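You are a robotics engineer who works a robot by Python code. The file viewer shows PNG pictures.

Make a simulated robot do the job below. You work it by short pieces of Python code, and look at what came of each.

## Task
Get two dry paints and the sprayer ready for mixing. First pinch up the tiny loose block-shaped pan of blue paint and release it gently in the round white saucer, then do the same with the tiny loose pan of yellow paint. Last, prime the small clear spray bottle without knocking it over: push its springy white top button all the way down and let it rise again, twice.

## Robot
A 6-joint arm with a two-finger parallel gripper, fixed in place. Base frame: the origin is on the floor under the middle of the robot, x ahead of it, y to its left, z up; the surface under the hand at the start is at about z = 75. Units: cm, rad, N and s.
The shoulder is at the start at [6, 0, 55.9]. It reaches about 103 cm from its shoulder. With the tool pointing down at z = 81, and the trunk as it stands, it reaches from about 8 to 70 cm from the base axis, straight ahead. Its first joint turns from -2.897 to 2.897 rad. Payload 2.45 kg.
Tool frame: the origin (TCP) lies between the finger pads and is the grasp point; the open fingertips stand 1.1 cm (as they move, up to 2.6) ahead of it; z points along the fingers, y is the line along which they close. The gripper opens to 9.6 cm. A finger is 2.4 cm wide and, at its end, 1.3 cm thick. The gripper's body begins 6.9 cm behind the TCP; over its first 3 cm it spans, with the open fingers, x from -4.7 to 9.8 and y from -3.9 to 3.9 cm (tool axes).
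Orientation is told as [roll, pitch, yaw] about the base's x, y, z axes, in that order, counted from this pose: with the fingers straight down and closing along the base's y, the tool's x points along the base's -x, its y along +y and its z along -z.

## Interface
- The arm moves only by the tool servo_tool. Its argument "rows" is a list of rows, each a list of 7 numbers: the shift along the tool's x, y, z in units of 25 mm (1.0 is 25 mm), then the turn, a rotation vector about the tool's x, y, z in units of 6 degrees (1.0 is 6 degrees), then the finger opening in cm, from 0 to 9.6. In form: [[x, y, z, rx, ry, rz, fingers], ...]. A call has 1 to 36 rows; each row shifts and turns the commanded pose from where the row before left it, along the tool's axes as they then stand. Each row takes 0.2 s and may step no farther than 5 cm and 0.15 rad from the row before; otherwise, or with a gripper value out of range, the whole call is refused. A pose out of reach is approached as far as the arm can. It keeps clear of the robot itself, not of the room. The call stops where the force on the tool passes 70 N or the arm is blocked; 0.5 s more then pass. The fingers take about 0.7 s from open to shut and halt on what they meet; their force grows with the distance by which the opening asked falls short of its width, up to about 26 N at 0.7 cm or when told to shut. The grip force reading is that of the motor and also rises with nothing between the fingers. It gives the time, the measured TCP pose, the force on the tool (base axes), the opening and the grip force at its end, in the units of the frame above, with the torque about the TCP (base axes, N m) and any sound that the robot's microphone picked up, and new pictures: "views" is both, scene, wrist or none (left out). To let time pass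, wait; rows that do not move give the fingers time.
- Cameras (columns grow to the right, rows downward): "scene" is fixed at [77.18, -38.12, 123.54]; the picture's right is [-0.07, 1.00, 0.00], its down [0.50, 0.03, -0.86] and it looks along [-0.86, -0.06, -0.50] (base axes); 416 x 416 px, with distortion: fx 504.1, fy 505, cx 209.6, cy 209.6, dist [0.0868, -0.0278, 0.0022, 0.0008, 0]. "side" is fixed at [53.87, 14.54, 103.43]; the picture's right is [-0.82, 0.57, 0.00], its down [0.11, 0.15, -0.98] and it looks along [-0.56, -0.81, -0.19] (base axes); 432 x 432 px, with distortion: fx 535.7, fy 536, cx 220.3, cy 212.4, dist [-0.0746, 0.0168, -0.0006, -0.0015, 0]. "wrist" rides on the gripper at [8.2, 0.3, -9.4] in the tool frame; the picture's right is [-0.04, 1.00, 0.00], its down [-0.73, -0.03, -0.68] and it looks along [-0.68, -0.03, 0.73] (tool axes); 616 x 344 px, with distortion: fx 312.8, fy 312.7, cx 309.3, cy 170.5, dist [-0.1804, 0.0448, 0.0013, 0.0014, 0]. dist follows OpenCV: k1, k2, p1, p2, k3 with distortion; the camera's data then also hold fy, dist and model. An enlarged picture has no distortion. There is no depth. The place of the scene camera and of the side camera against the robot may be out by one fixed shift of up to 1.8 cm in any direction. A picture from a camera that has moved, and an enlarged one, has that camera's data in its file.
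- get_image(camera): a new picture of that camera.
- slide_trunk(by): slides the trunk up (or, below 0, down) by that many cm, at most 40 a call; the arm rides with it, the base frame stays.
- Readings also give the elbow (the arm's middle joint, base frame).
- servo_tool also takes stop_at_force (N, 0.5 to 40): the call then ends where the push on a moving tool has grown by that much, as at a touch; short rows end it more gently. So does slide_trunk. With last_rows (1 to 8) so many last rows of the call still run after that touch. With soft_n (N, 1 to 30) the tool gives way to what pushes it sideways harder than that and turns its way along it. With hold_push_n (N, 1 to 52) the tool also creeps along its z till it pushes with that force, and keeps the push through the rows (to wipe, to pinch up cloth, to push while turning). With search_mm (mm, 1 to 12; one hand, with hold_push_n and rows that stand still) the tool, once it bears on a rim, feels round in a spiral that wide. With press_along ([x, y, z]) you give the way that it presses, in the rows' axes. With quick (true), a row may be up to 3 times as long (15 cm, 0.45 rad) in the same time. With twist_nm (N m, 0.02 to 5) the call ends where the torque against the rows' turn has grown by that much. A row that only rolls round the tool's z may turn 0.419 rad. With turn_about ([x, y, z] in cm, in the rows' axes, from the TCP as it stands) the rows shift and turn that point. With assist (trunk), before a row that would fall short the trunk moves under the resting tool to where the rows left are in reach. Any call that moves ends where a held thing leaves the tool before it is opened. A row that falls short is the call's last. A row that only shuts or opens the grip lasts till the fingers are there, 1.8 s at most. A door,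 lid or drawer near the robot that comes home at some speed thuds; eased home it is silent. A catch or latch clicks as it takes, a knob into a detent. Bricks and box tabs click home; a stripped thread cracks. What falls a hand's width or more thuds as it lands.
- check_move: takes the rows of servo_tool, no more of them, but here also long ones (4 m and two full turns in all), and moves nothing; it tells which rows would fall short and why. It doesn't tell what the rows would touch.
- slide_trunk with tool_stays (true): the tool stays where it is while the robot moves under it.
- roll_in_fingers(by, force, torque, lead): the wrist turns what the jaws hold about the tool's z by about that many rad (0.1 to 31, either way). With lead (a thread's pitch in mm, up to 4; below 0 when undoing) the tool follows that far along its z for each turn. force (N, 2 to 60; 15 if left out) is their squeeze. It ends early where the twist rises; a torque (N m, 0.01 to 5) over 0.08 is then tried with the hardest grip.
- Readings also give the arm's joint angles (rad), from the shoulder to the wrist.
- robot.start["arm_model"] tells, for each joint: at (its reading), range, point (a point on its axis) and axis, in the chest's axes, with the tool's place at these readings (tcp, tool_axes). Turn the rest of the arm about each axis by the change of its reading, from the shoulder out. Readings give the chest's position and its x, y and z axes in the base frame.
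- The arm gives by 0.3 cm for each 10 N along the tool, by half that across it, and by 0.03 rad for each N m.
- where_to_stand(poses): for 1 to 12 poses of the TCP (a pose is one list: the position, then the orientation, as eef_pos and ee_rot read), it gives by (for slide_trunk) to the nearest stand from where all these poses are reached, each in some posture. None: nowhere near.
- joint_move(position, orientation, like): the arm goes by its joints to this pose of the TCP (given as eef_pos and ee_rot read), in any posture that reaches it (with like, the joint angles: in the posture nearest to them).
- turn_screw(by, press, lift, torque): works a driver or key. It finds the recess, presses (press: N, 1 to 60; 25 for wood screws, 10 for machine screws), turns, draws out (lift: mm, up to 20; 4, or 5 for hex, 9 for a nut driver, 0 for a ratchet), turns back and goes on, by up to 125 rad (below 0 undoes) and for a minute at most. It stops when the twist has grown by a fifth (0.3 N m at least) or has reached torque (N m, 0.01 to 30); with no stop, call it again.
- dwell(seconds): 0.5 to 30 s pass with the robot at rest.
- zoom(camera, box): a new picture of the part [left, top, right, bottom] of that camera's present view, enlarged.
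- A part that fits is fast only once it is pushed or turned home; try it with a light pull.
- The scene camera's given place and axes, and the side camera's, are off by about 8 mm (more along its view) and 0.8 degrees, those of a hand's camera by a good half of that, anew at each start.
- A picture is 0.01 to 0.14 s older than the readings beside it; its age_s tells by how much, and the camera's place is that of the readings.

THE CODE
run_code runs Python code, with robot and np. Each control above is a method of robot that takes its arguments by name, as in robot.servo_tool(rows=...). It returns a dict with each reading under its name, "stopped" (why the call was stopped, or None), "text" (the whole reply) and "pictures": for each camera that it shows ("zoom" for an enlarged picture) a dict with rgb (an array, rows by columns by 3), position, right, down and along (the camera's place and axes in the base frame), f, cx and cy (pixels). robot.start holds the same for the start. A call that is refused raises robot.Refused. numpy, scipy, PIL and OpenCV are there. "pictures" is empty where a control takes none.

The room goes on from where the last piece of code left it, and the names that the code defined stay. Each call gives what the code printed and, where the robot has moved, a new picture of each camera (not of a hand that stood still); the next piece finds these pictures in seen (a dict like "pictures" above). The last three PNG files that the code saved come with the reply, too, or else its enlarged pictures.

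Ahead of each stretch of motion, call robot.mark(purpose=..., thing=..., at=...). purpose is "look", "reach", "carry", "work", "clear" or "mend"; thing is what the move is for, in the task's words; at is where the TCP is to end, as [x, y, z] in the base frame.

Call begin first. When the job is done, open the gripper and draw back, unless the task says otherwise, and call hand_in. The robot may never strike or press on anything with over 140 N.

Request:
begin()

```text
The code runs in /workdir/runs/start0.
t: 0.0
eef_pos: [11.24, -44.55, 93.14]
ee_rot: [-0.002, 0.001, -0.001]
contact_force: [0.2, -0.4, 0.3]
ft_torque: [0.06, 0.0, 0.0]
finger_gap: 9.62
finger_force: 0.0
joint angles: [1.456, 0.175, 0.0, 0.986, 0.0, 1.981, -1.456]
elbow: [7.36, -10.77, 96.19]
trunk travel left (down, up): [-9.4, 5.6]
chest position: [-0.07, -0.09, 55.9]
chest axes: [[1.0, -0.0004, 0.0], [0.0004, 1.0, 0.0001], [0.0, -0.0001, 1.0]]
at 0 s; pictures: scene, wrist, side
```

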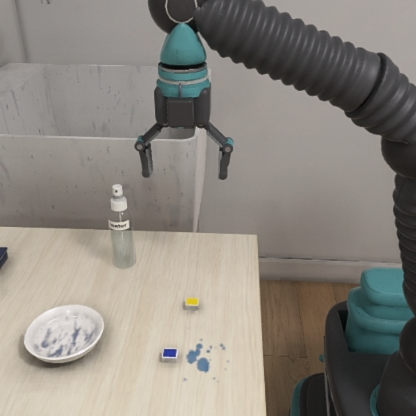

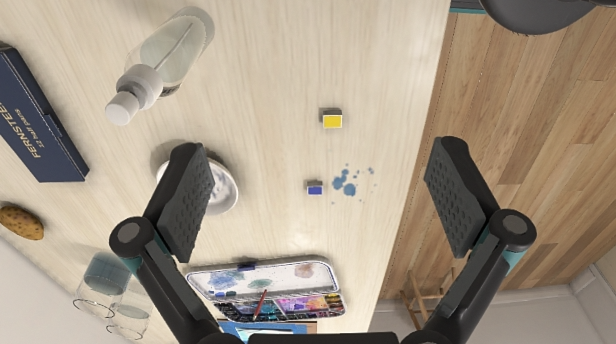

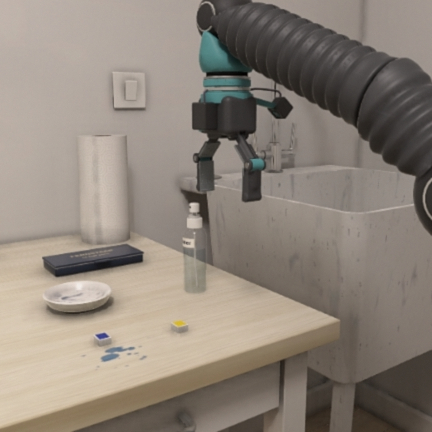

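```python
import numpy as np, cv2
from PIL import Image
print(robot.start.keys())
for k,p in robot.start['pictures'].items():
    print(k,{a:(b if a!='rgb' else b.shape) for a,b in p.items()})
print(robot.start['arm_model'])
z1=robot.zoom(camera='scene',box=[140,280,230,370])
z2=robot.zoom(camera='side',box=[85,280,195,390])
z3=robot.zoom(camera='wrist',box=[270,100,380,210])
for z in (z1,z2,z3):
    print({a:(b if a!='rgb' else b.shape) for a,b in z['pictures']['zoom'].items()})
```

```text
dict_keys(['stopped', 'text', 't', 'eef_pos', 'ee_rot', 'contact_force', 'ft_torque', 'finger_gap', 'finger_force', 'joint angles', 'elbow', 'trunk travel left (down, up)', 'chest position', 'chest axes', 'pictures', 'arm_model'])
scene {'position': array([ 77.18, -38.12, 123.54]), 'right': array([-0.0693,  0.9976,  0.    ]), 'down': array([ 0.5011,  0.0348, -0.8647]), 'along': array([-0.8626, -0.0599, -0.5023]), 'f': 504.1, 'cx': 209.6, 'cy': 209.6, 'fy': 505.0, 'dist': array([ 0.0868, -0.0278,  0.0022,  0.0008,  0.    ]), 'model': 'radial', 'age_s': 0.044, 'rgb': (416, 416, 3)}
wrist {'position': array([  2.91, -44.25, 102.29]), 'right': array([0.04  , 0.9992, 0.0013]), 'down': array([ 0.7336, -0.0303,  0.6789]), 'along': array([ 0.6783, -0.0262, -0.7342]), 'f': 312.8, 'cx': 309.3, 'cy': 170.5, 'fy': 312.7, 'dist': array([-0.1804,  0.0448,  0.0013,  0.0014,  0.    ]), 'model': 'radial', 'age_s': 0.053, 'rgb': (344, 616, 3)}
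side {'position': array([ 53.87,  14.54, 103.43]), 'right': array([-0.8222,  0.5692,  0.    ]), 'down': array([ 0.1067,  0.1541, -0.9823]), 'along': array([-0.5591, -0.8076, -0.1875]), 'f': 535.7, 'cx': 220.3, 'cy': 212.4, 'fy': 536.0, 'dist': array([-0.0746,  0.0168, -0.0006, -0.0015,  0.    ]), 'model': 'radial', 'age_s': 0.043, 'rgb': (432, 432, 3)}
{'at': [1.4556, 0.17523, 0.0, 0.98629, 0.0, 1.98008, -1.45508], 'range': [[-2.86234, 2.86234], [-1.46608, 2.05949], [0.0, 0.0], [0.03491, 2.56563], [-2.86234, 2.86234], [-2.00713, 2.00713], [-3.00197, 3.00197]], 'point': [[6.0, 0.0, -17.49], [6.0, 0.01, 0.01], [6.25, -2.15, 12.3], [7.29, -11.11, 40.27], [8.4, -20.72, 48.84], [11.15, -44.52, 59.24], [11.15, -44.52, 52.24]], 'axis': [[0.0, -0.0001, -1.0], [0.9934, 0.1149, 0.0], [0.0, 0.0, 0.0], [0.9934, 0.1149, 0.0], [0.1054, -0.9112, 0.3982], [0.9934, 0.1149, 0.0], [0.0, -0.0002, -1.0]], 'slides': [False, False, False, False, False, False, False], 'tcp': [11.15, -44.52, 37.08], 'tool_axes': [[-1.0, 0.0005, 0.0], [0.0005, 1.0, -0.0002], [0.0, -0.0002, -1.0]]}
{'position': array([ 77.18, -38.12, 123.54]), 'right': array([-0.0693,  0.9976,  0.    ]), 'down': array([ 0.5011,  0.0348, -0.8647]), 'along': array([-0.8626, -0.0599, -0.5023]), 'f': 2336.5, 'cx': 321.6, 'cy': -321.4, 'age_s': 0.044, 'rgb': (416, 416, 3)}
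{'position': array([ 53.87,  14.54, 103.43]), 'right': array([-0.8222,  0.5692,  0.    ]), 'down': array([ 0.1067,  0.1541, -0.9823]), 'along': array([-0.5591, -0.8076, -0.1875]), 'f': 2062.9, 'cx': 528.1, 'cy': -260.5, 'age_s': 0.043, 'rgb': (432, 432, 3)}
{'position': array([  2.91, -44.25, 102.29]), 'right': array([0.04  , 0.9992, 0.0013]), 'down': array([ 0.7336, -0.0303,  0.6789]), 'along': array([ 0.6783, -0.0262, -0.7342]), 'f': 969.6, 'cx': 258.2, 'cy': 222.7, 'age_s': 0.053, 'rgb': (346, 616, 3)}
at 0 s; pictures: 002_zoom.png, 003_zoom.png, 004_zoom.png
```

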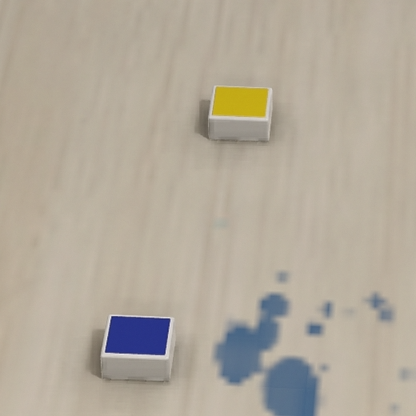

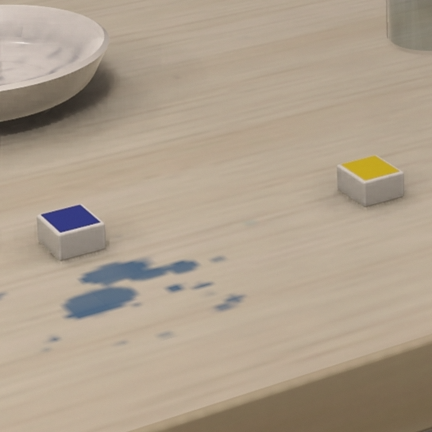

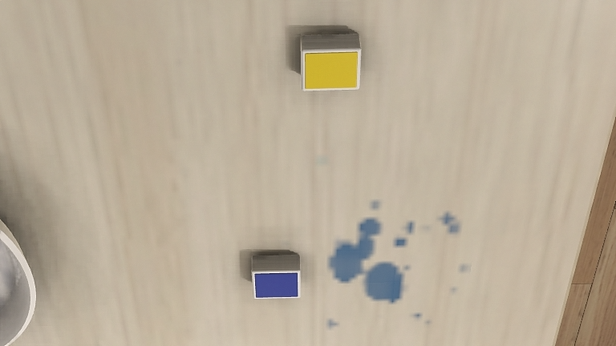

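```python
def ray(p,u,v):
    if 'dist' in p and p.get('dist') is not None:
        K=np.array([[p['f'],0,p['cx']],[0,p.get('fy',p['f']),p['cy']],[0,0,1.]])
        x,y=cv2.undistortPointsIter(np.array([[[u,v]]],float),K,np.array(p['dist'],float),None,None,(3,100,1e-9))[0,0]
    else:
        x=(u-p['cx'])/p['f']; y=(v-p['cy'])/p.get('fy',p['f'])
    d=p['along']+x*p['right']+y*p['down']
    return np.array(p['position'],float),d/np.linalg.norm(d)
def proj(p,X):
    d=np.array(X,float)-p['position']
    c=np.array([d@p['right'],d@p['down'],d@p['along']])
    K=np.array([[p['f'],0,p['cx']],[0,p.get('fy',p['f']),p['cy']],[0,0,1.]])
    D=np.array(p['dist'],float) if 'dist' in p else np.zeros(5)
    return cv2.projectPoints(c.reshape(1,1,3),np.zeros(3),np.zeros(3),K,D)[0][0,0]
def tri(rs):
    A=np.zeros((3,3));b=np.zeros(3)
    for o,d in rs:
        M=np.eye(3)-np.outer(d,d);A+=M;b+=M@o
    X=np.linalg.solve(A,b)
    return X,[round(float(np.linalg.norm(np.cross(X-o,d))),2) for o,d in rs]
def onz(r,z):
    o,d=r; return o+d*(z-o[2])/d[2]
np.set_printoptions(precision=2,suppress=True)
P1,P2,P3=[z['pictures']['zoom'] for z in (z1,z2,z3)]
for nm,px in dict(blue=[(138,335),(70.5,218),(276.5,285)],yellow=[(240.5,102),(370.5,168),(331,70.5)]).items():
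    rs=[ray(p,*q) for p,q in zip((P1,P2,P3),px)]
    print(nm,tri(rs),tri(rs[:2]),tri(rs[1:]),tri([rs[0],rs[2]]))
    print([onz(r,76) for r in rs])
z4=robot.zoom(camera='scene',box=[70,175,170,275])
z5=robot.zoom(camera='side',box=[140,190,250,300])
z6=robot.zoom(camera='wrist',box=[90,0,230,130])
```

```text
blue (array([ 30.77, -45.44,  75.68]), [1.0, 0.38, 0.84]) (array([ 30.13, -46.54,  74.99]), [0.27, 0.27]) (array([ 30.63, -44.64,  76.01]), [0.06, 0.06]) (array([ 31.12, -45.49,  75.61]), [0.89, 0.89])
[array([ 31.48, -46.32,  76.  ]), array([ 30.63, -44.77,  76.  ]), array([ 30.56, -44.6 ,  76.  ])]
yellow (array([ 20.73, -43.48,  75.65]), [1.14, 0.4, 0.93]) (array([ 19.83, -44.67,  74.87]), [0.34, 0.34]) (array([ 20.68, -42.63,  76.04]), [0.09, 0.09]) (array([ 21.04, -43.54,  75.54]), [1.01, 1.01])
[array([ 21.68, -44.48,  76.  ]), array([ 20.65, -42.84,  76.  ]), array([ 20.61, -42.57,  76.  ])]
at 0 s; pictures: 005_zoom.png, 006_zoom.png, 007_zoom.png
```

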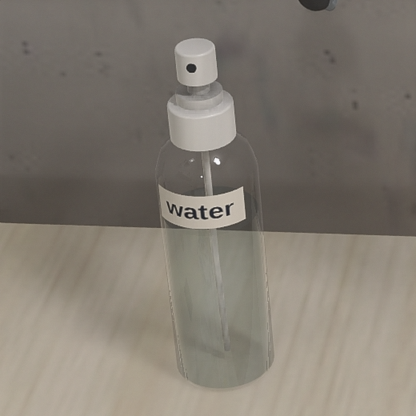

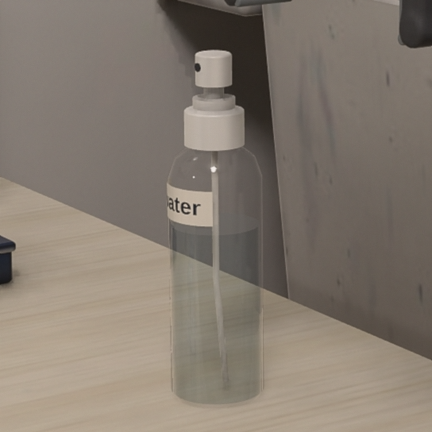

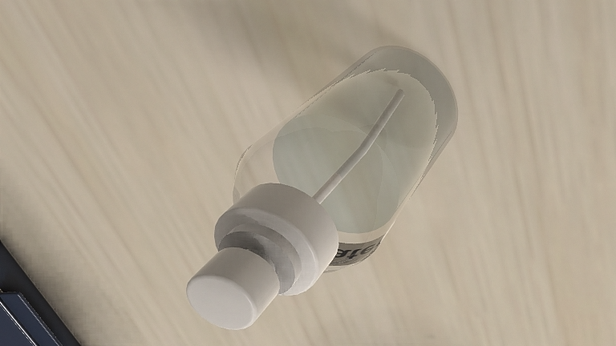

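```python
P4,P5,P6=[z['pictures']['zoom'] for z in (z4,z5,z6)]
rs=[ray(P4,194.5,47),ray(P5,213.5,53),ray(P6,219,302)]
print(tri(rs),tri(rs[1:]),tri(rs[:2]))
z7=robot.zoom(camera='scene',box=[125,85,245,205])
z8=robot.zoom(camera='side',box=[175,105,285,215])
z9=robot.zoom(camera='scene',box=[15,285,115,385])
P7,P8,P9=[z['pictures']['zoom'] for z in (z7,z8,z9)]
tcp=np.array(robot.start['eef_pos'])
for p in (P7,P8,robot.start['pictures']['wrist']):
    print([proj(p,tcp+[dx,s*4.81,-1.1]) for s in (-1,1) for dx in (-1.2,1.2)])
```

```text
(array([ 10.78, -55.84,  88.67]), [0.84, 0.72, 0.65]) (array([ 10.66, -54.8 ,  89.17]), [0.1, 0.1]) (array([  9.77, -56.84,  88.41]), [0.51, 0.51])
[array([138.78, 271.11]), array([130.34, 295.62]), array([364.95, 277.8 ]), array([362.97, 302.7 ])]
[array([168.53, 332.27]), array([114.6 , 337.69]), array([330.37, 366.51]), array([273.52, 373.2 ])]
[array([192.  , 132.38]), array([206.58, 174.61]), array([427.84, 124.35]), array([417.  , 168.25])]
at 0 s; pictures: 008_zoom.png, 009_zoom.png, 010_zoom.png
```

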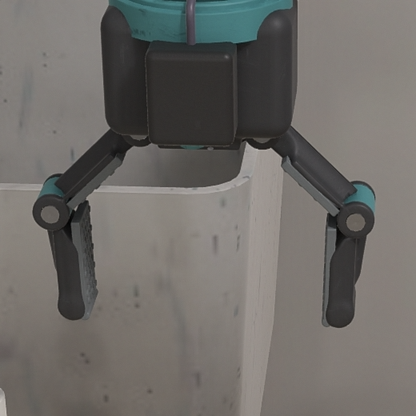

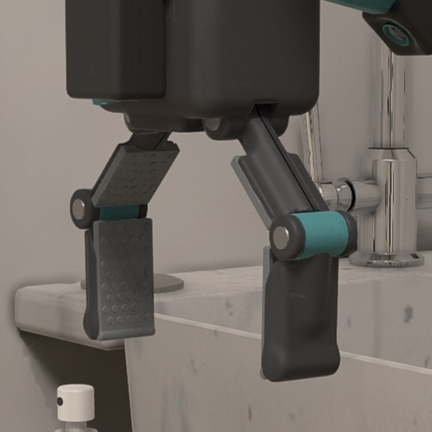

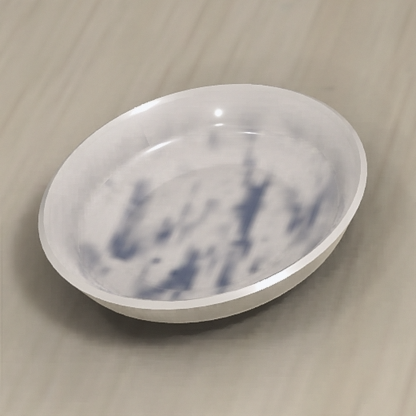

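```python
z10=robot.zoom(camera='wrist',box=[140,130,260,220])
z11=robot.zoom(camera='wrist',box=[390,125,510,215])
z12=robot.zoom(camera='side',box=[35,255,120,340])
P10,P11,P12=[z['pictures']['zoom'] for z in (z10,z11,z12)]
for p in (P10,P11):
    print([proj(p,tcp+[dx,s*4.81,-1.1]) for s in (-1,1) for dx in (-1.2,1.2)])
```

```text
[array([286.11,  13.68]), array([344.31, 171.32]), array([1166.35,  -16.22]), array([1122.31,  147.79])]
[array([-652.84,   36.17]), array([-595.77,  190.73]), array([210.23,   6.85]), array([167.05, 167.66])]
at 0 s; pictures: 011_zoom.png, 012_zoom.png, 013_zoom.png
```

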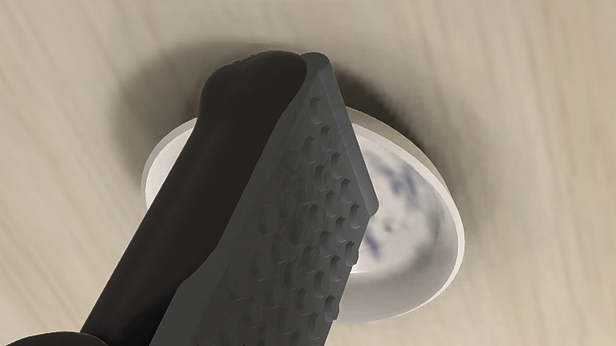

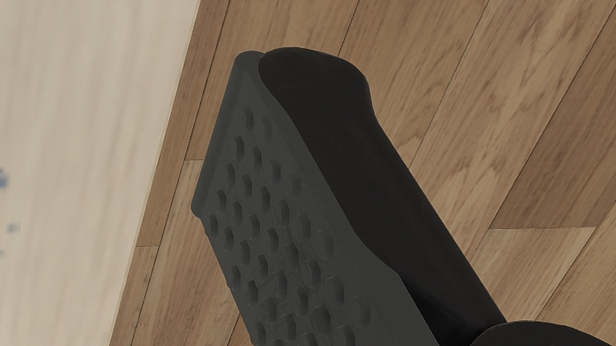

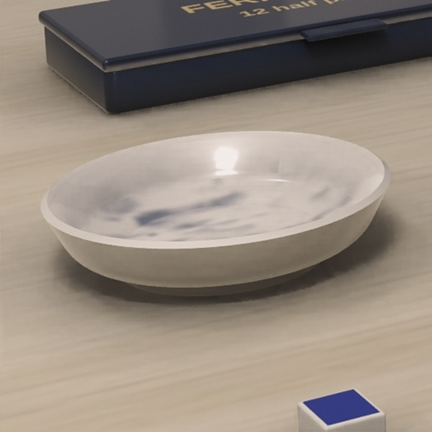

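```python
from scipy.optimize import least_squares
from scipy.spatial.transform import Rotation as Rot
R0=np.diag([-1.,1,-1])
def Rtool(e): return Rot.from_euler('xyz',e).as_matrix()@R0
def corr(p,c):
    # c: shift (cam axes), rotvec (cam axes)
    M=np.array([p['right'],p['down'],p['along']]).T
    q=dict(p); q['position']=p['position']+M@c[:3]
    M2=M@Rot.from_rotvec(c[3:6]).as_matrix()
    q['right'],q['down'],q['along']=M2.T
    return q
def quad(p,col):
    hsv=cv2.cvtColor(p['rgb'],cv2.COLOR_RGB2HSV)
    if col=='blue': m=(hsv[...,0]>112)&(hsv[...,0]<130)&(hsv[...,1]>95)&(hsv[...,2]>80)
    else: m=(hsv[...,0]>20)&(hsv[...,0]<35)&(hsv[...,1]>140)&(hsv[...,2]>140)
    n,l,st,ce=cv2.connectedComponentsWithStats(m.astype(np.uint8))
    i=1+np.argmax(st[1:,4]); ys,xs=np.nonzero(l==i)
    return ce[i],np.c_[xs,ys]
obs=[] # cam, pic, name, uv
for cam,p in (('scene',P1),('side',P2),('wrist',P3)):
    for col in ('blue','yellow'):
        c,_=quad(p,col); obs.append((cam,p,col,c)); print(cam,col,c)
obs+=[('scene',P4,'btn',(194.5,47)),('side',P5,'btn',(213.5,53)),('wrist',P6,'btn',(219,302))]
obs+=[('scene',P1,'s1',(282,277)),('side',P2,'s1',(218.5,259)),('wrist',P3,'s1',(375.5,205))]
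obs+=[('scene',P1,'s2',(315,329)),('side',P2,'s2',(175,288)),('wrist',P3,'s2',(401,242))]
known={}
Rt=Rtool(robot.start['ee_rot'])
for nm,(dx,s) in dict(f1=(-1.15,-1),f2=(1.15,-1),f3=(-1.15,1),f4=(1.15,1)).items(): known[nm]=tcp+[dx,s*4.81,-1.05]
obs+=[('wrist',P10,'f1',(326,55)),('wrist',P10,'f2',(378,208)),('wrist',P11,'f3',(238,53)),('wrist',P11,'f4',(192,210)),
 ('scene',P7,'f1',(96,296)),('scene',P7,'f2',(88,319)),('scene',P7,'f4',(322,325)),
 ('side',P8,'f1',(155,334)),('side',P8,'f2',(102,339)),('side',P8,'f4',(260,376))]
def ba(obs,known,extra=None,verbose=True):
    names=sorted({o[2] for o in obs if o[2] not in known})
    x0=np.zeros(18+3*len(names))
    for i,n in enumerate(names): x0[18+3*i:21+3*i]=tri([ray(o[1],*o[3]) for o in obs if o[2]==n])[0]
    ci=dict(scene=0,side=6,wrist=12)
    sig=np.array([1.2]*3+[.012]*3+[1.2]*3+[.012]*3+[.35]*3+[.007]*3)
    def f(x):
        r=list(x[:18]/sig)
        pts={n:x[18+3*i:21+3*i] for i,n in enumerate(names)}; pts.update(known)
        for cam,p,n,uv in obs:
            q=corr(p,x[ci[cam]:ci[cam]+6]); D=np.linalg.norm(pts[n]-q['position'])
            r+=list((proj(q,pts[n])-uv)/p['f']*D/(0.08 if n in known else 0.05))
        if extra: r+=extra(pts)
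        return np.array(r)
    s=least_squares(f,x0); x=s.x
    sd=np.sqrt(np.diag(np.linalg.inv(s.jac.T@s.jac)))
    C={k:x[i:i+6] for k,i in ci.items()}; pts={n:x[18+3*i:21+3*i] for i,n in enumerate(names)}
    if verbose:
        print('cost',s.cost,np.abs(s.fun).max())
        for k in C: print(k,C[k][:3],np.degrees(C[k][3:]))
        for i,n in enumerate(names): print(n,pts[n],sd[18+3*i:21+3*i])
    return C,pts
C,pts=ba(obs,known)
for cam,p in (('scene',P1),('side',P2),('wrist',P3)):
    for col in ('blue','yellow'):
        c,px=quad(p,col); q=corr(p,C[cam])
        W=np.array([onz(ray(q,*u),pts[col][2])[:2] for u in px],np.float32)
        print(cam,col,cv2.minAreaRect(W))
rim=[('scene',P9,[(38,225),(62,163),(140,103),(240,83),(320,102),(367,170),(340,236),(268,285),(160,309),(80,290)]),
('side',P12,[(41,208),(100,160),(180,138),(260,131),(350,144),(391,175),(350,215),(250,243),(160,249),(80,238)]),
('wrist',P10,[(141,185),(465,245),(440,290),(370,321)])]
def fr(x):
    r=[]
    for cam,p,L in rim:
        q=corr(p,C[cam])
        for u in L: r.append(np.linalg.norm(onz(ray(q,*u),x[2])[:2]-x[:2])-x[3])
    return r
s=least_squares(fr,[30,-57,77,5]); print('rim',s.x,s.fun)
```

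```text
scene blue [137.54 335.21]
scene yellow [239.9  101.45]
side blue [ 69.97 218.12]
side yellow [369.6  167.39]
wrist blue [275.92 284.76]
wrist yellow [330.32  69.66]
cost 4.752850329180991 1.1068056461198934
scene [ 0.88 -0.66  0.28] [0.28 0.65 0.29]
side [ 0.33 -0.26  0.53] [-0.1   0.13 -0.19]
wrist [-0.35 -0.39 -0.19] [ 0.19 -0.11 -0.3 ]
blue [ 29.85 -45.    75.96] [0.16 0.12 0.16]
btn [ 10.02 -54.93  89.26] [0.07 0.07 0.06]
s1 [ 26.52 -41.21  75.14] [0.15 0.11 0.15]
s2 [ 28.5  -40.15  75.12] [0.16 0.12 0.16]
yellow [ 19.91 -43.02  76.03] [0.12 0.09 0.13]
scene blue ((29.835254669189453, -44.992794036865234), (1.6377341747283936, 1.3414961099624634), 89.97311401367188)
scene yellow ((19.90452766418457, -43.01326370239258), (1.3278882503509521, 1.6330024003982544), 0.03046729601919651)
side blue ((29.86135482788086, -45.00923538208008), (1.3032432794570923, 1.5636417865753174), 0.03237136825919151)
side yellow ((19.919681549072266, -43.018672943115234), (1.318932056427002, 1.6085578203201294), 0.07787232846021652)
wrist blue ((29.842697143554688, -45.02018356323242), (1.5920747518539429, 1.2958934307098389), 89.36685943603516)
wrist yellow ((19.918859481811523, -43.018184661865234), (1.620741367340088, 1.32758367061615), 89.72618103027344)
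rim [ 27.8  -58.95  77.2    5.01] [-0.01 -0.02  0.1   0.03 -0.07 -0.03  0.03 -0.05  0.    0.02 -0.02 -0.16
  0.08  0.19 -0.04 -0.05 -0.07  0.04  0.1   0.07 -0.12  0.05 -0.05 -0.02]
at 0 s; pictures: none, as the robot has not moved
```

```python
last=robot.start
def show(r):
    print({k:r[k] for k in ('stopped','t','eef_pos','ee_rot','contact_force','ft_torque','finger_gap','finger_force') if k in r})
    ex=[l for l in r['text'].split('\n') if not l.split(':')[0] in ('t','eef_pos','ee_rot','contact_force','ft_torque','finger_gap','finger_force','elbow','chest position','chest axes')]
    print(ex)
def mkrows(P,gaps,Rs=None,start=None):
    st=start or last
    p=np.array(st['eef_pos'],float); R=Rtool(st['ee_rot']); rows=[]
    for i,(q,g) in enumerate(zip(P,gaps)):
        d=R.T@(np.array(q)-p)/2.5
        if Rs is None: w=np.zeros(3); Rn=R
        else: Rn=Rs[i]; w=np.degrees(Rot.from_matrix(R.T@Rn).as_rotvec())/6
        rows.append([*map(float,d),*map(float,w),float(g)]); p=np.array(q,float); R=Rn
    return rows
def ease(n):
    t=np.arange(1,n+1)/n; return 3*t**2-2*t**3
def bez(ctrl,n):
    ctrl=np.array(ctrl,float); from math import comb
    t=np.linspace(0,1,400)[:,None]; k=len(ctrl)-1
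    B=sum(comb(k,i)*t**i*(1-t)**(k-i)*ctrl[i] for i in range(k+1))
    L=np.r_[0,np.cumsum(np.linalg.norm(np.diff(B,axis=0),axis=1))]
    s=ease(n)*L[-1]
    return np.array([np.interp(s,L,B[:,j]) for j in range(3)]).T
def go(rows,**k):
    global last
    last=robot.servo_tool(rows=rows,**k); show(last); return last
print(robot.where_to_stand(poses=[[29.85,-45,77.7,0,0,0],[19.9,-43,77.7,0,0,0],[29,-59,78.5,0,0,0],[29,-59,84,0,0,0],[10,-55,95,0,0,0],[10,-55,91,0,0,0]])['text'])
tgt=[29.85,-45.0,81.5]
P=bez([last['eef_pos'],[27,-45,90],tgt],11)
rows=mkrows(P,np.interp(np.arange(1,12),[0,8],[9.6,3.6]))
print(robot.check_move(rows=rows+[[0,0,1.6,0,0,0,3.6]])['text'])
```

```text
by: None
every row is in reach
at 0 s; pictures: scene, wrist, side
```

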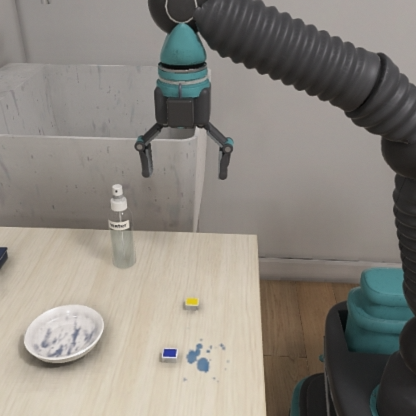

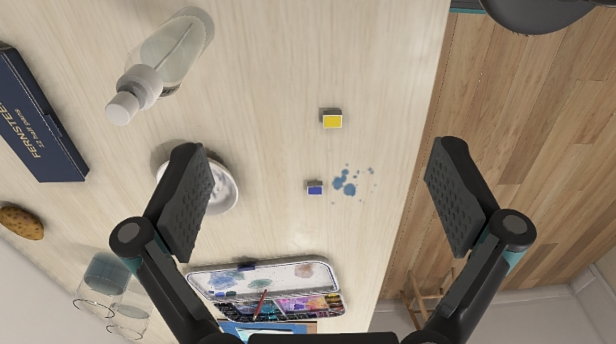

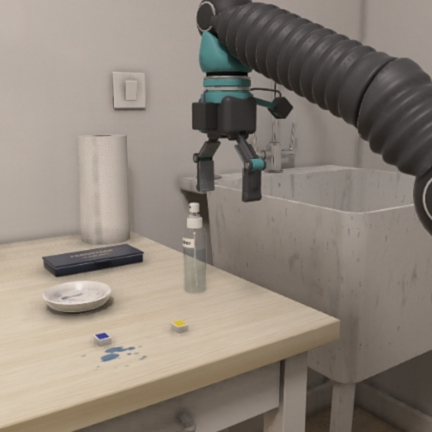

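```python
for q in [[29.85,-45,77.7],[29.85,-45,83],[19.9,-43,77.7],[19.9,-43,83],[29,-59,78.5],[26.5,-59,78.5],[29,-59,82],[29,-59,84],[10,-55,95],[10,-55,93],[10,-55,92],[10,-55,91]]:
    print(q,robot.where_to_stand(poses=[q+[0,0,0]])['text'],'|',robot.check_move(rows=mkrows([q],[3]))['text'])
```

```text
[29.85, -45, 77.7] by: 0.0 | every row is in reach
[29.85, -45, 83] by: 0.0 | every row is in reach
[19.9, -43, 77.7] by: 0.0 | every row is in reach
[19.9, -43, 83] by: 0.0 | every row is in reach
[29, -59, 78.5] by: None | every row is in reach
[26.5, -59, 78.5] by: None | every row is in reach
[29, -59, 82] by: None | every row is in reach
[29, -59, 84] by: None | would fall short: row 1 (row 1: joint 5 at its end (1 is at the shoulder); short by 2.1 cm and 0.0 rad; the last pose is in reach with the trunk moved by 5.0 cm; with assist the robot looks for a place from which the rows are in reach)
[10, -55, 95] by: None | would fall short: row 1 (row 1: joint 5 at its end (1 is at the shoulder); short by 8.4 cm and 0.0 rad; no clear posture reaches the last pose from here; it does with the tool turned by [-0.524, 0.0, 0.0] rad about the base axes; with assist the robot looks for a place from which the rows are in reach)
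[10, -55, 93] by: None | would fall short: row 1 (row 1: joint 5 at its end (1 is at the shoulder); short by 7.0 cm and 0.0 rad; the last pose is in reach with the trunk moved by 5.0 cm; with assist the robot looks for a place from which the rows are in reach)
[10, -55, 92] by: None | would fall short: row 1 (row 1: joint 5 at its end (1 is at the shoulder); short by 5.9 cm and 0.0 rad; the last pose is in reach with the trunk moved by 5.0 cm; with assist the robot looks for a place from which the rows are in reach)
[10, -55, 91] by: None | would fall short: row 1 (row 1: joint 5 at its end (1 is at the shoulder); short by 3.7 cm and 0.0 rad; the last pose is in reach with the trunk moved by 5.0 cm; with assist the robot looks for a place from which the rows are in reach)
at 0 s; pictures: scene, wrist, side
```

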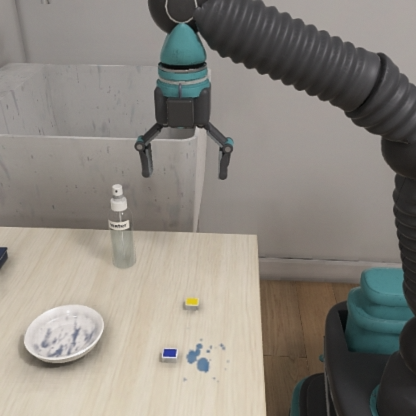

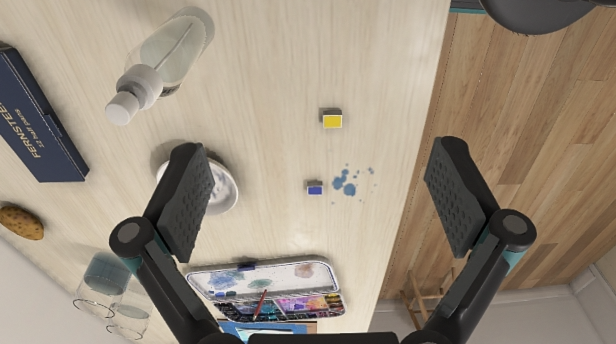

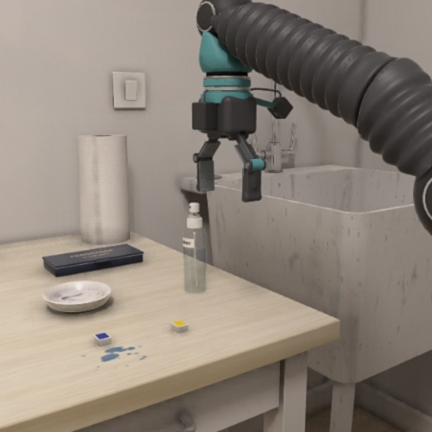

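```python
am=robot.start['arm_model']
def fk(q):
    p=np.array(am['tcp'],float); R=np.array(am['tool_axes'],float).T
    for i in range(6,-1,-1):
        a=np.array(am['axis'][i],float)
        if np.linalg.norm(a)<.5: continue
        M=Rot.from_rotvec(a/np.linalg.norm(a)*(q[i]-am['at'][i])).as_matrix(); o=np.array(am['point'][i])
        p=o+M@(p-o); R=M@R
    return p,R
def ik(X,e=(0,0,0),tr=0):
    ch=np.array(robot.start['chest position'])+[0,0,tr]
    def f(x):
        q=np.insert(x,2,0); p,R=fk(q)
        return np.r_[p+ch-X,30*Rot.from_matrix(R.T@Rtool(e)).as_rotvec()]
    return least_squares(f,np.delete(am['at'],2)).x
np.set_printoptions(precision=3)
for tr in (0,5.5):
    for q in [[29.85,-45,77.7],[19.9,-43,77.7],[29,-59,78.5],[29,-59,82],[29,-59,84],[10,-55,95],[10,-55,94],[10,-55,93],[10,-55,92],[10,-55,91],[11.24,-44.55,93.14],[18,-48,94],[22,-50,93]]:
        print(tr,q,ik(np.array(q),tr=tr))
```

```text
0 [29.85, -45, 77.7] [ 1.081  0.208  1.362  0.     1.572 -1.081]
0 [19.9, -43, 77.7] [ 1.256  0.063  1.542  0.     1.536 -1.256]
0 [29, -59, 78.5] [ 1.198  0.601  0.739  0.     1.802 -1.198]
0 [29, -59, 82] [ 1.198  0.686  0.487  0.     1.969 -1.198]
0 [29, -59, 84] [ 1.198  0.803  0.2    0.     2.133 -1.198]
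0 [10, -55, 95] [ 1.497  0.631  0.2    0.     2.284 -1.497]
0 [10, -55, 94] [ 1.497  0.641  0.2    0.     2.284 -1.497]
0 [10, -55, 93] [ 1.497  0.652  0.2    0.     2.283 -1.497]
0 [10, -55, 92] [ 1.497  0.588  0.354  0.     2.2   -1.497]
0 [10, -55, 91] [ 1.497  0.521  0.51   0.     2.111 -1.497]
0 [11.24, -44.55, 93.14] [ 1.452  0.177  0.979  0.     1.986 -1.452]
0 [18, -48, 94] [ 1.324  0.352  0.698  0.     2.092 -1.324]
0 [22, -50, 93] [ 1.259  0.457  0.557  0.     2.128 -1.259]
5.5 [29.85, -45, 77.7] [ 1.081  0.203  1.51   0.     1.428 -1.081]
5.5 [19.9, -43, 77.7] [ 1.256  0.063  1.685  0.     1.394 -1.256]
5.5 [29, -59, 78.5] [ 1.198  0.549  0.974  0.     1.619 -1.198]
5.5 [29, -59, 82] [ 1.198  0.575  0.837  0.     1.729 -1.198]
5.5 [29, -59, 84] [ 1.198  0.601  0.739  0.     1.802 -1.198]
5.5 [10, -55, 95] [ 1.497  0.467  0.651  0.     2.024 -1.497]
5.5 [10, -55, 94] [ 1.497  0.441  0.725  0.     1.976 -1.497]
5.5 [10, -55, 93] [ 1.497  0.42   0.788  0.     1.934 -1.497]
5.5 [10, -55, 92] [ 1.497  0.402  0.845  0.     1.895 -1.497]
5.5 [10, -55, 91] [ 1.497  0.386  0.897  0.     1.858 -1.497]
5.5 [11.24, -44.55, 93.14] [ 1.452  0.107  1.226  0.     1.809 -1.452]
5.5 [18, -48, 94] [ 1.324  0.246  1.02   0.     1.876 -1.324]
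5.5 [22, -50, 93] [ 1.259  0.327  0.931  0.     1.884 -1.259]
at 0 s; pictures: none, as the robot has not moved
```

```python
robot.mark(purpose='reach',thing='pan of blue paint',at=[29.85,-45.0,77.8])
tgt=[29.85,-45.0,80.5]
P=bez([last['eef_pos'],[28,-45,88],tgt],11)
go(mkrows(P,np.interp(np.arange(1,12),[0,8],[9.6,3.4]),Rs=[R0]*11))
zz=[robot.zoom(camera='scene',box=[125,285,215,375]),robot.zoom(camera='side',box=[60,275,150,365]),robot.zoom(camera='wrist',box=[240,60,390,170])]
Q1,Q2,Q3=[z['pictures']['zoom'] for z in zz]
```

```text
{'stopped': None, 't': 2.8, 'eef_pos': [29.84, -44.92, 80.36], 'ee_rot': [0.005, 0.005, 0.0], 'contact_force': [-0.6, -0.6, -0.2], 'ft_torque': [-0.02, 0.0, -0.01], 'finger_gap': 3.4, 'finger_force': 0.1}
['joint angles: [1.084, 0.22, 0.0, 1.276, -0.002, 1.651, -1.082]', "joints allow a turn about the tool's z of: [4.014, -1.92]", 'trunk travel left (down, up): [-9.4, 5.6]']
at 3 s; pictures: scene, wrist, side, 043_zoom.png, 044_zoom.png, 045_zoom.png
```

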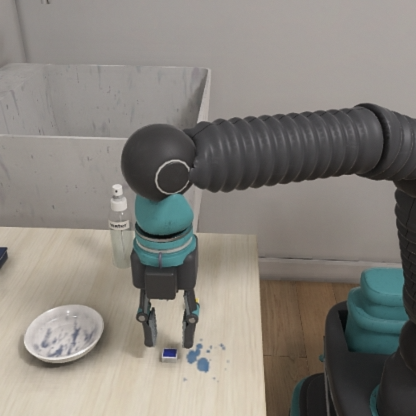

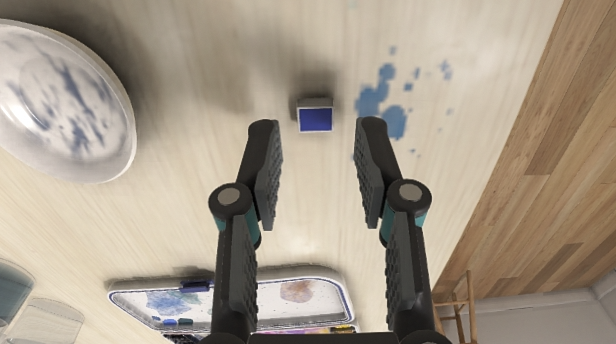

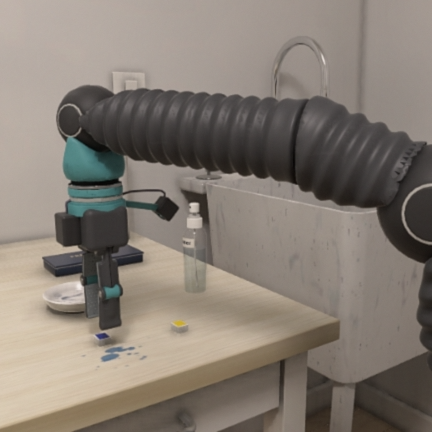

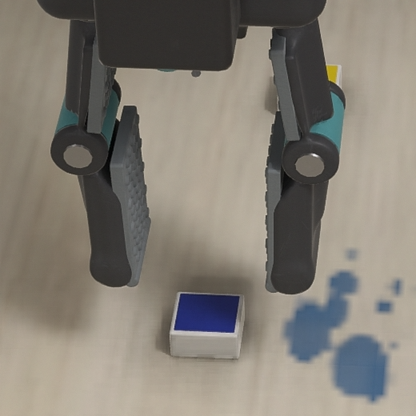

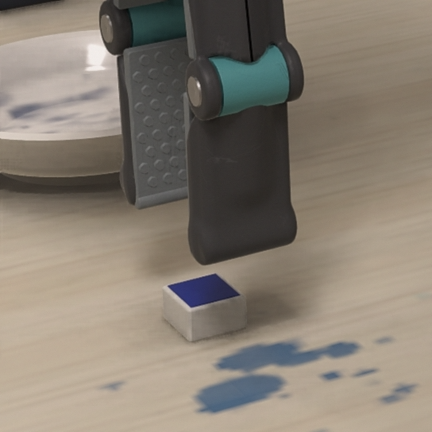

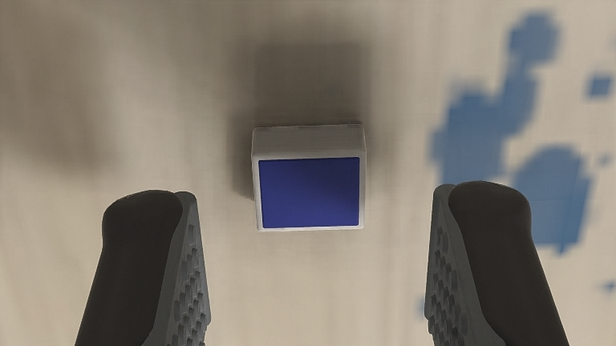

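```python
W2=seen['wrist']; st2=last
Q4=robot.zoom(camera='wrist',box=[340,30,470,150])['pictures']['zoom']
Q5=robot.zoom(camera='wrist',box=[0,10,160,195])['pictures']['zoom']
obs2=obs+[('wrist',Q3,'blue',(310,193.5))]
obs2+=[('wrist',Q3,'g1',(194,194)),('wrist',Q3,'g2',(211,318)),('wrist',Q3,'g3',(436,186)),('wrist',Q3,'g4',(425,312)),
 ('scene',Q1,'g1',(149,246)),('scene',Q1,'g2',(137,285)),('scene',Q1,'g4',(267,290)),
 ('side',Q2,'g2',(137,208))]
C,pts=ba(obs2,known)
Rt=Rtool(last['ee_rot'])
for s in (-1,1):
    pass
for n in ('g1','g2','g4'): print(n,Rt.T@(pts[n]-last['eef_pos']))
print([proj(corr(Q4,C['wrist']),pts[n]) for n in ('s1','s2')])
print(W2['position']-last['eef_pos'])
```

```text
code5:47: RuntimeWarning: invalid value encountered in sqrt
  sd=np.sqrt(np.diag(np.linalg.inv(s.jac.T@s.jac)))
cost 8.049260320297048 1.501389301374407
scene [ 0.949 -0.698 -0.035] [0.237 0.621 0.21 ]
side [ 0.307 -0.522  0.222] [-0.306  0.13   0.171]
wrist [-0.403 -0.525 -0.231] [-0.398  0.097 -0.317]
blue [ 30.118 -44.91   76.091] [0.098 0.051 0.138]
btn [ 10.055 -54.94   89.243] [0.062 0.066 0.062]
g1 [ 29.136 -46.612  77.536] [0.093 0.054 0.136]
g2 [ 31.165 -46.562  78.072] [0.107 0.055 0.126]
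g3 [ 2058.502   446.969 -2984.179] [nan nan nan]
g4 [ 31.146 -43.088  78.086] [0.112 0.053 0.128]
s1 [ 26.759 -41.137  75.231] [0.094 0.065 0.139]
s2 [ 28.748 -40.062  75.229] [0.103 0.067 0.143]
yellow [ 20.102 -42.963  76.074] [0.073 0.064 0.122]
g1 [ 0.69  -1.706  2.819]
g2 [-1.337 -1.653  2.273]
g4 [-1.317  1.821  2.276]
[array([265.636,  70.367]), array([306.047, 172.737])]
[-8.14  0.37  9.42]
at 3 s; pictures: 047_zoom.png, 048_zoom.png
```

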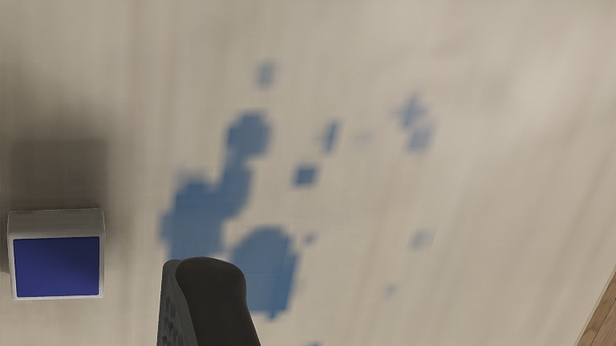

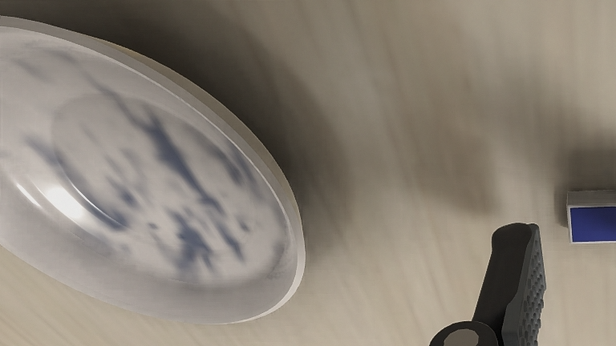

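```python
obs3=[o for o in obs2 if not (o[0]=='scene' and o[2]=='g1')]+[('wrist',Q4,'s1',(265.5,74)),('wrist',Q4,'s2',(305.5,175))]
for ext in (2.3,2.6,2.45):
    kn=dict(known)
    for nm,(dx,s) in dict(g1=(1.15,-1),g2=(-1.15,-1),g3=(1.15,1),g4=(-1.15,1)).items(): kn[nm]=last['eef_pos']+Rt@[dx,s*1.7,ext-.05]
    print(ext); C,pts=ba(obs3,kn)
rim.append(('wrist',Q5,[(20,18),(120,45),(200,94),(270,160),(305,250),(280,307),(215,324),(120,305),(30,263)]))
s=least_squares(fr,[30,-57,77,5]); print('rim',s.x,s.fun)
q=corr(Q5,C['wrist'])
for z in (75.4,75.7,76):
    Wp=np.array([onz(ray(q,*u),z) for u in [(52,130),(62,103),(90,93),(65,175),(120,228)]])
    print(z,np.linalg.norm(Wp[:,:2]-s.x[:2],axis=1))
```

```text
2.3
cost 12.96885487211589 1.7241721002810084
scene [ 0.993 -0.825  0.298] [0.16  0.556 0.303]
side [ 0.115 -0.45   0.625] [-0.243  0.28   0.198]
wrist [-0.438 -0.603 -0.257] [-0.528  0.072 -0.328]
blue [ 30.021 -44.955  76.174] [0.045 0.04  0.056]
btn [  9.99  -54.952  89.253] [0.054 0.056 0.058]
s1 [ 26.705 -41.198  75.323] [0.045 0.044 0.058]
s2 [ 28.679 -40.131  75.318] [0.047 0.044 0.058]
yellow [ 20.046 -43.019  76.141] [0.053 0.054 0.059]
2.6
cost 25.781719810439508 2.6833422660431454
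scene [ 0.898 -0.531 -0.192] [0.357 0.663 0.23 ]
side [-0.062 -0.345  0.097] [-0.187  0.432 -0.201]
wrist [-0.458 -0.639 -0.294] [-0.326  0.134 -0.387]
blue [ 30.046 -44.938  75.928] [0.045 0.04  0.056]
btn [  9.94  -54.999  89.19 ] [0.054 0.056 0.058]
s1 [ 26.689 -41.15   75.086] [0.045 0.044 0.058]
s2 [ 28.683 -40.071  75.076] [0.047 0.044 0.059]
yellow [ 19.989 -42.986  75.946] [0.054 0.054 0.059]
2.45
cost 17.49754364228645 2.0755687889028174
scene [ 0.946 -0.678  0.054] [0.26  0.609 0.267]
side [ 0.026 -0.398  0.362] [-0.215  0.357 -0.001]
wrist [-0.448 -0.622 -0.275] [-0.428  0.103 -0.358]
blue [ 30.034 -44.947  76.051] [0.045 0.04  0.056]
btn [  9.965 -54.975  89.221] [0.054 0.056 0.058]
s1 [ 26.697 -41.174  75.205] [0.045 0.044 0.058]
s2 [ 28.681 -40.101  75.197] [0.047 0.044 0.058]
yellow [ 20.018 -43.003  76.044] [0.054 0.054 0.059]
rim [ 27.963 -58.878  77.283   5.012] [ 0.04   0.011  0.107 -0.004 -0.12  -0.079 -0.006 -0.058  0.02   0.056
 -0.1   -0.198  0.051  0.177 -0.021  0.006 -0.017  0.029  0.033 -0.02
 -0.042 -0.03  -0.082  0.033 -0.172  0.029  0.075  0.154  0.024  0.094
  0.089 -0.04  -0.04 ]
75.4 [2.84  2.688 2.518 3.207 3.536]
75.7 [2.616 2.608 2.572 2.847 3.137]
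76 [2.427 2.571 2.663 2.498 2.739]
at 3 s; pictures: none, as the robot has not moved
```

```python
robot.mark(purpose='reach',thing='pan of blue paint',at=[30.03,-44.95,77.88])
p0=np.array(last['eef_pos']); tgt=np.array([30.03,-44.95,77.88])
P=[p0+(tgt-p0)*t for t in (.25,.5,.75,.92,1)]
go(mkrows(P,[3.4]*5),stop_at_force=5)
if last['stopped'] is None:
    go([[0,0,0,0,0,0,g] for g in (2.5,1.4,1.4)])
zz=[robot.zoom(camera='scene',box=[125,300,215,390]),robot.zoom(camera='side',box=[60,285,150,375]),robot.zoom(camera='wrist',box=[240,90,390,200])]
```

```text
{'stopped': None, 't': 4.5, 'eef_pos': [30.04, -45.11, 77.92], 'ee_rot': [0.004, 0.005, -0.002], 'contact_force': [-0.1, -0.2, 0.3], 'ft_torque': [-0.01, -0.03, -0.01], 'finger_gap': 3.4, 'finger_force': 0.1}
['joint angles: [1.08, 0.213, 0.0, 1.347, 0.0, 1.585, -1.079]', "joints allow a turn about the tool's z of: [4.014, -1.92]", 'trunk travel left (down, up): [-9.4, 5.6]']
{'stopped': None, 't': 5.8, 'eef_pos': [30.04, -45.12, 77.91], 'ee_rot': [0.004, 0.005, -0.002], 'contact_force': [-0.3, 0.4, -0.7], 'ft_torque': [0.03, -0.01, 0.0], 'finger_gap': 1.94, 'finger_force': 15.2}
['mean force: [-0.02, 0.01, 0.11]', 'joint angles: [1.08, 0.215, 0.0, 1.347, 0.0, 1.585, -1.08]', "joints allow a turn about the tool's z of: [4.014, -1.92]", 'trunk travel left (down, up): [-9.4, 5.6]']
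at 6 s; pictures: scene, wrist, side, 051_zoom.png, 052_zoom.png, 053_zoom.png
```

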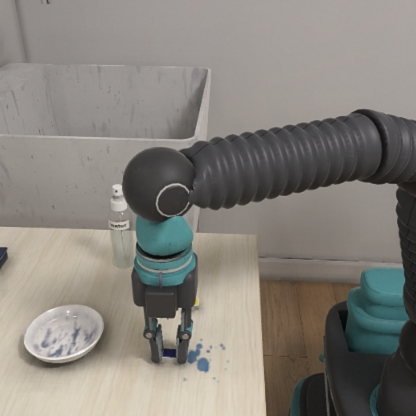

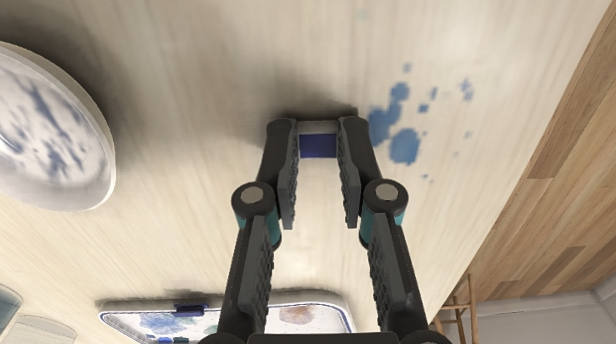

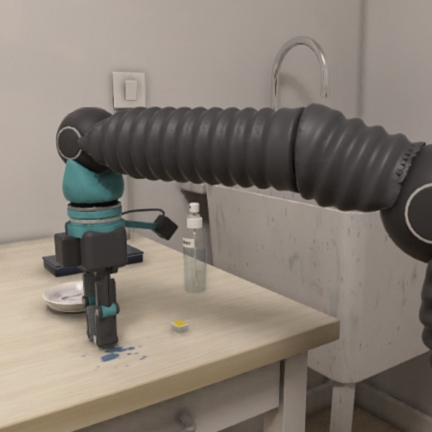

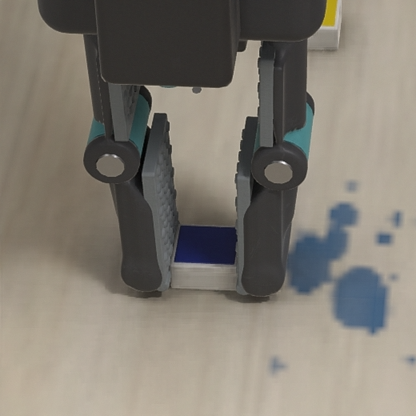

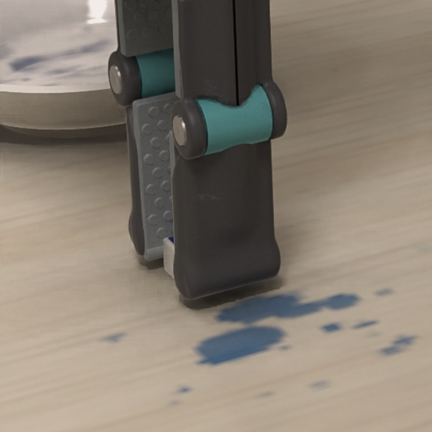

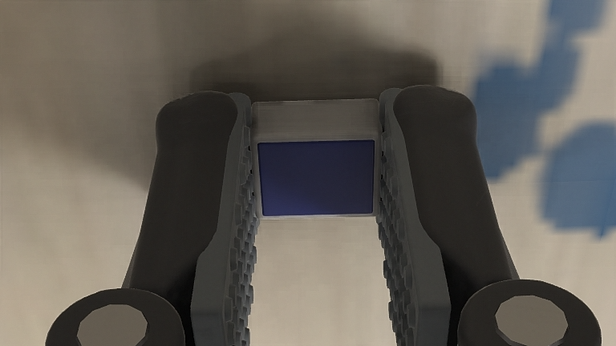

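```python
robot.mark(purpose='carry',thing='pan of blue paint',at=[29.1,-58.9,78.5])
last=robot.slide_trunk(by=5.5); show(last)
if last['stopped'] is None and last['finger_gap']>1.7:
    p0=np.array(last['eef_pos']); tgt=np.array([29.1,-58.9,79.8])
    P=bez([p0,[29.4,-55,83.6],[29.1,-58.9,83.5],tgt],10)
    go(mkrows(P,[1.4]*10,Rs=[R0]*10))
zz=[robot.zoom(camera='scene',box=[15,275,115,375]),robot.zoom(camera='side',box=[30,240,125,335]),robot.zoom(camera='wrist',box=[170,30,460,220])]
```

```text
{'stopped': None, 't': 7.1, 'eef_pos': [29.96, -44.97, 83.38], 'ee_rot': [0.004, 0.003, -0.002], 'contact_force': [0.0, 0.4, 0.5], 'ft_torque': [-0.01, 0.02, 0.0], 'finger_gap': 1.94, 'finger_force': 15.6}
['joint angles: [1.08, 0.213, 0.0, 1.349, 0.0, 1.583, -1.08]', 'trunk travel left (down, up): [-14.9, 0.1]']
{'stopped': None, 't': 9.5, 'eef_pos': [29.29, -58.93, 79.87], 'ee_rot': [-0.006, -0.008, -0.002], 'contact_force': [-0.1, 1.0, -0.1], 'ft_torque': [-0.01, 0.02, 0.03], 'finger_gap': 1.94, 'finger_force': 15.2}
['joint angles: [1.197, 0.557, 0.0, 0.923, 0.005, 1.655, -1.196]', "joints allow a turn about the tool's z of: [4.189, -1.745]", 'trunk travel left (down, up): [-14.9, 0.1]']
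at 9 s; pictures: scene, wrist, side, 057_zoom.png, 058_zoom.png, 059_zoom.png
```

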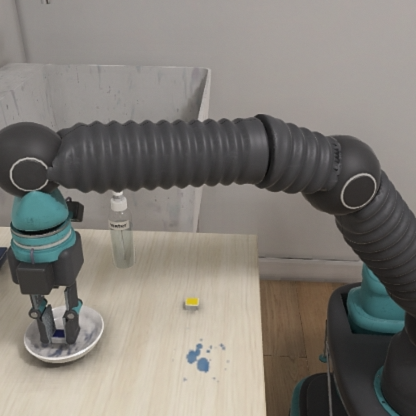

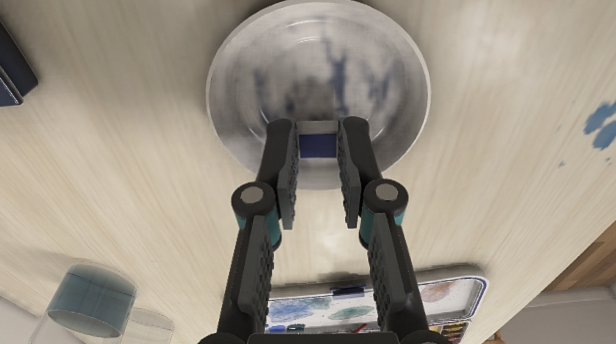

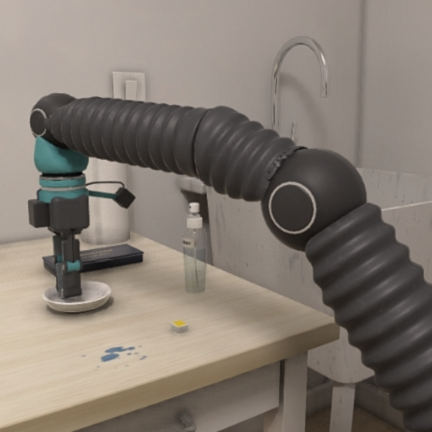

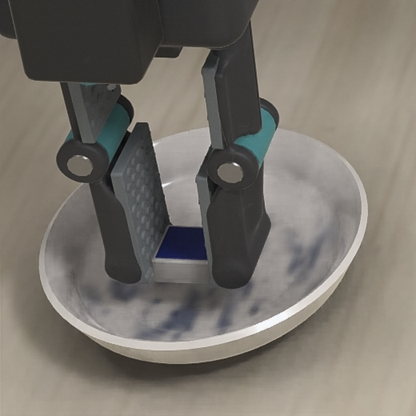

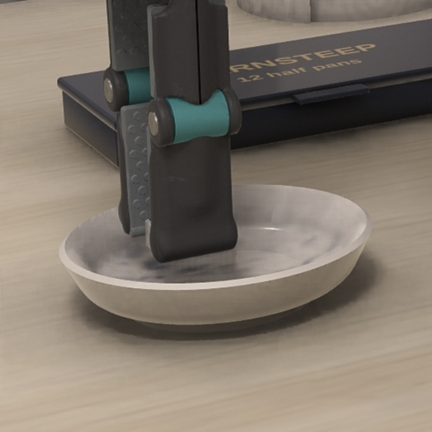

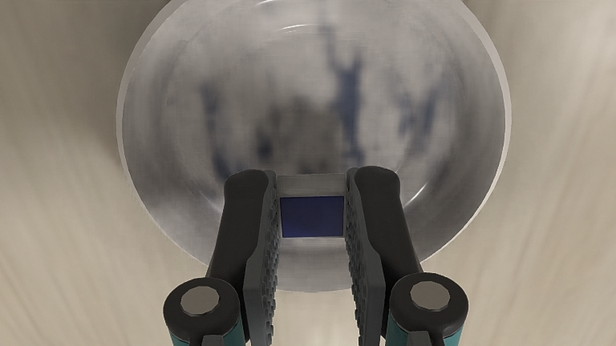

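```python
p0=np.array(last['eef_pos'])
zs=[79.55,79.25,79.0,78.85,78.72,78.6,78.5,78.4,78.3,78.2,78.1,78.0]
P=[[np.interp(i,[-1,2],[p0[0],29.15]),-58.92,z] for i,z in enumerate(zs)]
go(mkrows(P,[1.4]*len(P)),stop_at_force=2)
zz=[robot.zoom(camera='scene',box=[15,285,115,385]),robot.zoom(camera='side',box=[30,240,125,335]),robot.zoom(camera='wrist',box=[240,90,390,200])]
```

```text
{'stopped': "stopped in row 9: the force on the tool changed by as much as was asked; the commanded pose now lies on the row's line, as far along as the tool got", 't': 11.8, 'eef_pos': [28.93, -58.98, 78.67], 'ee_rot': [-0.004, -0.008, -0.002], 'contact_force': [0.8, 0.5, 1.7], 'ft_torque': [-0.01, 0.01, 0.01], 'finger_gap': 1.94, 'finger_force': 14.9}
['joint angles: [1.199, 0.543, 0.0, 0.981, 0.005, 1.611, -1.197]', "joints allow a turn about the tool's z of: [4.189, -1.745]", 'trunk travel left (down, up): [-14.9, 0.1]', "stopped in row 9: the force on the tool changed by as much as was asked; the commanded pose now lies on the row's line, as far along as the tool got"]
at 12 s; pictures: scene, wrist, side, 062_zoom.png, 063_zoom.png, 064_zoom.png
```

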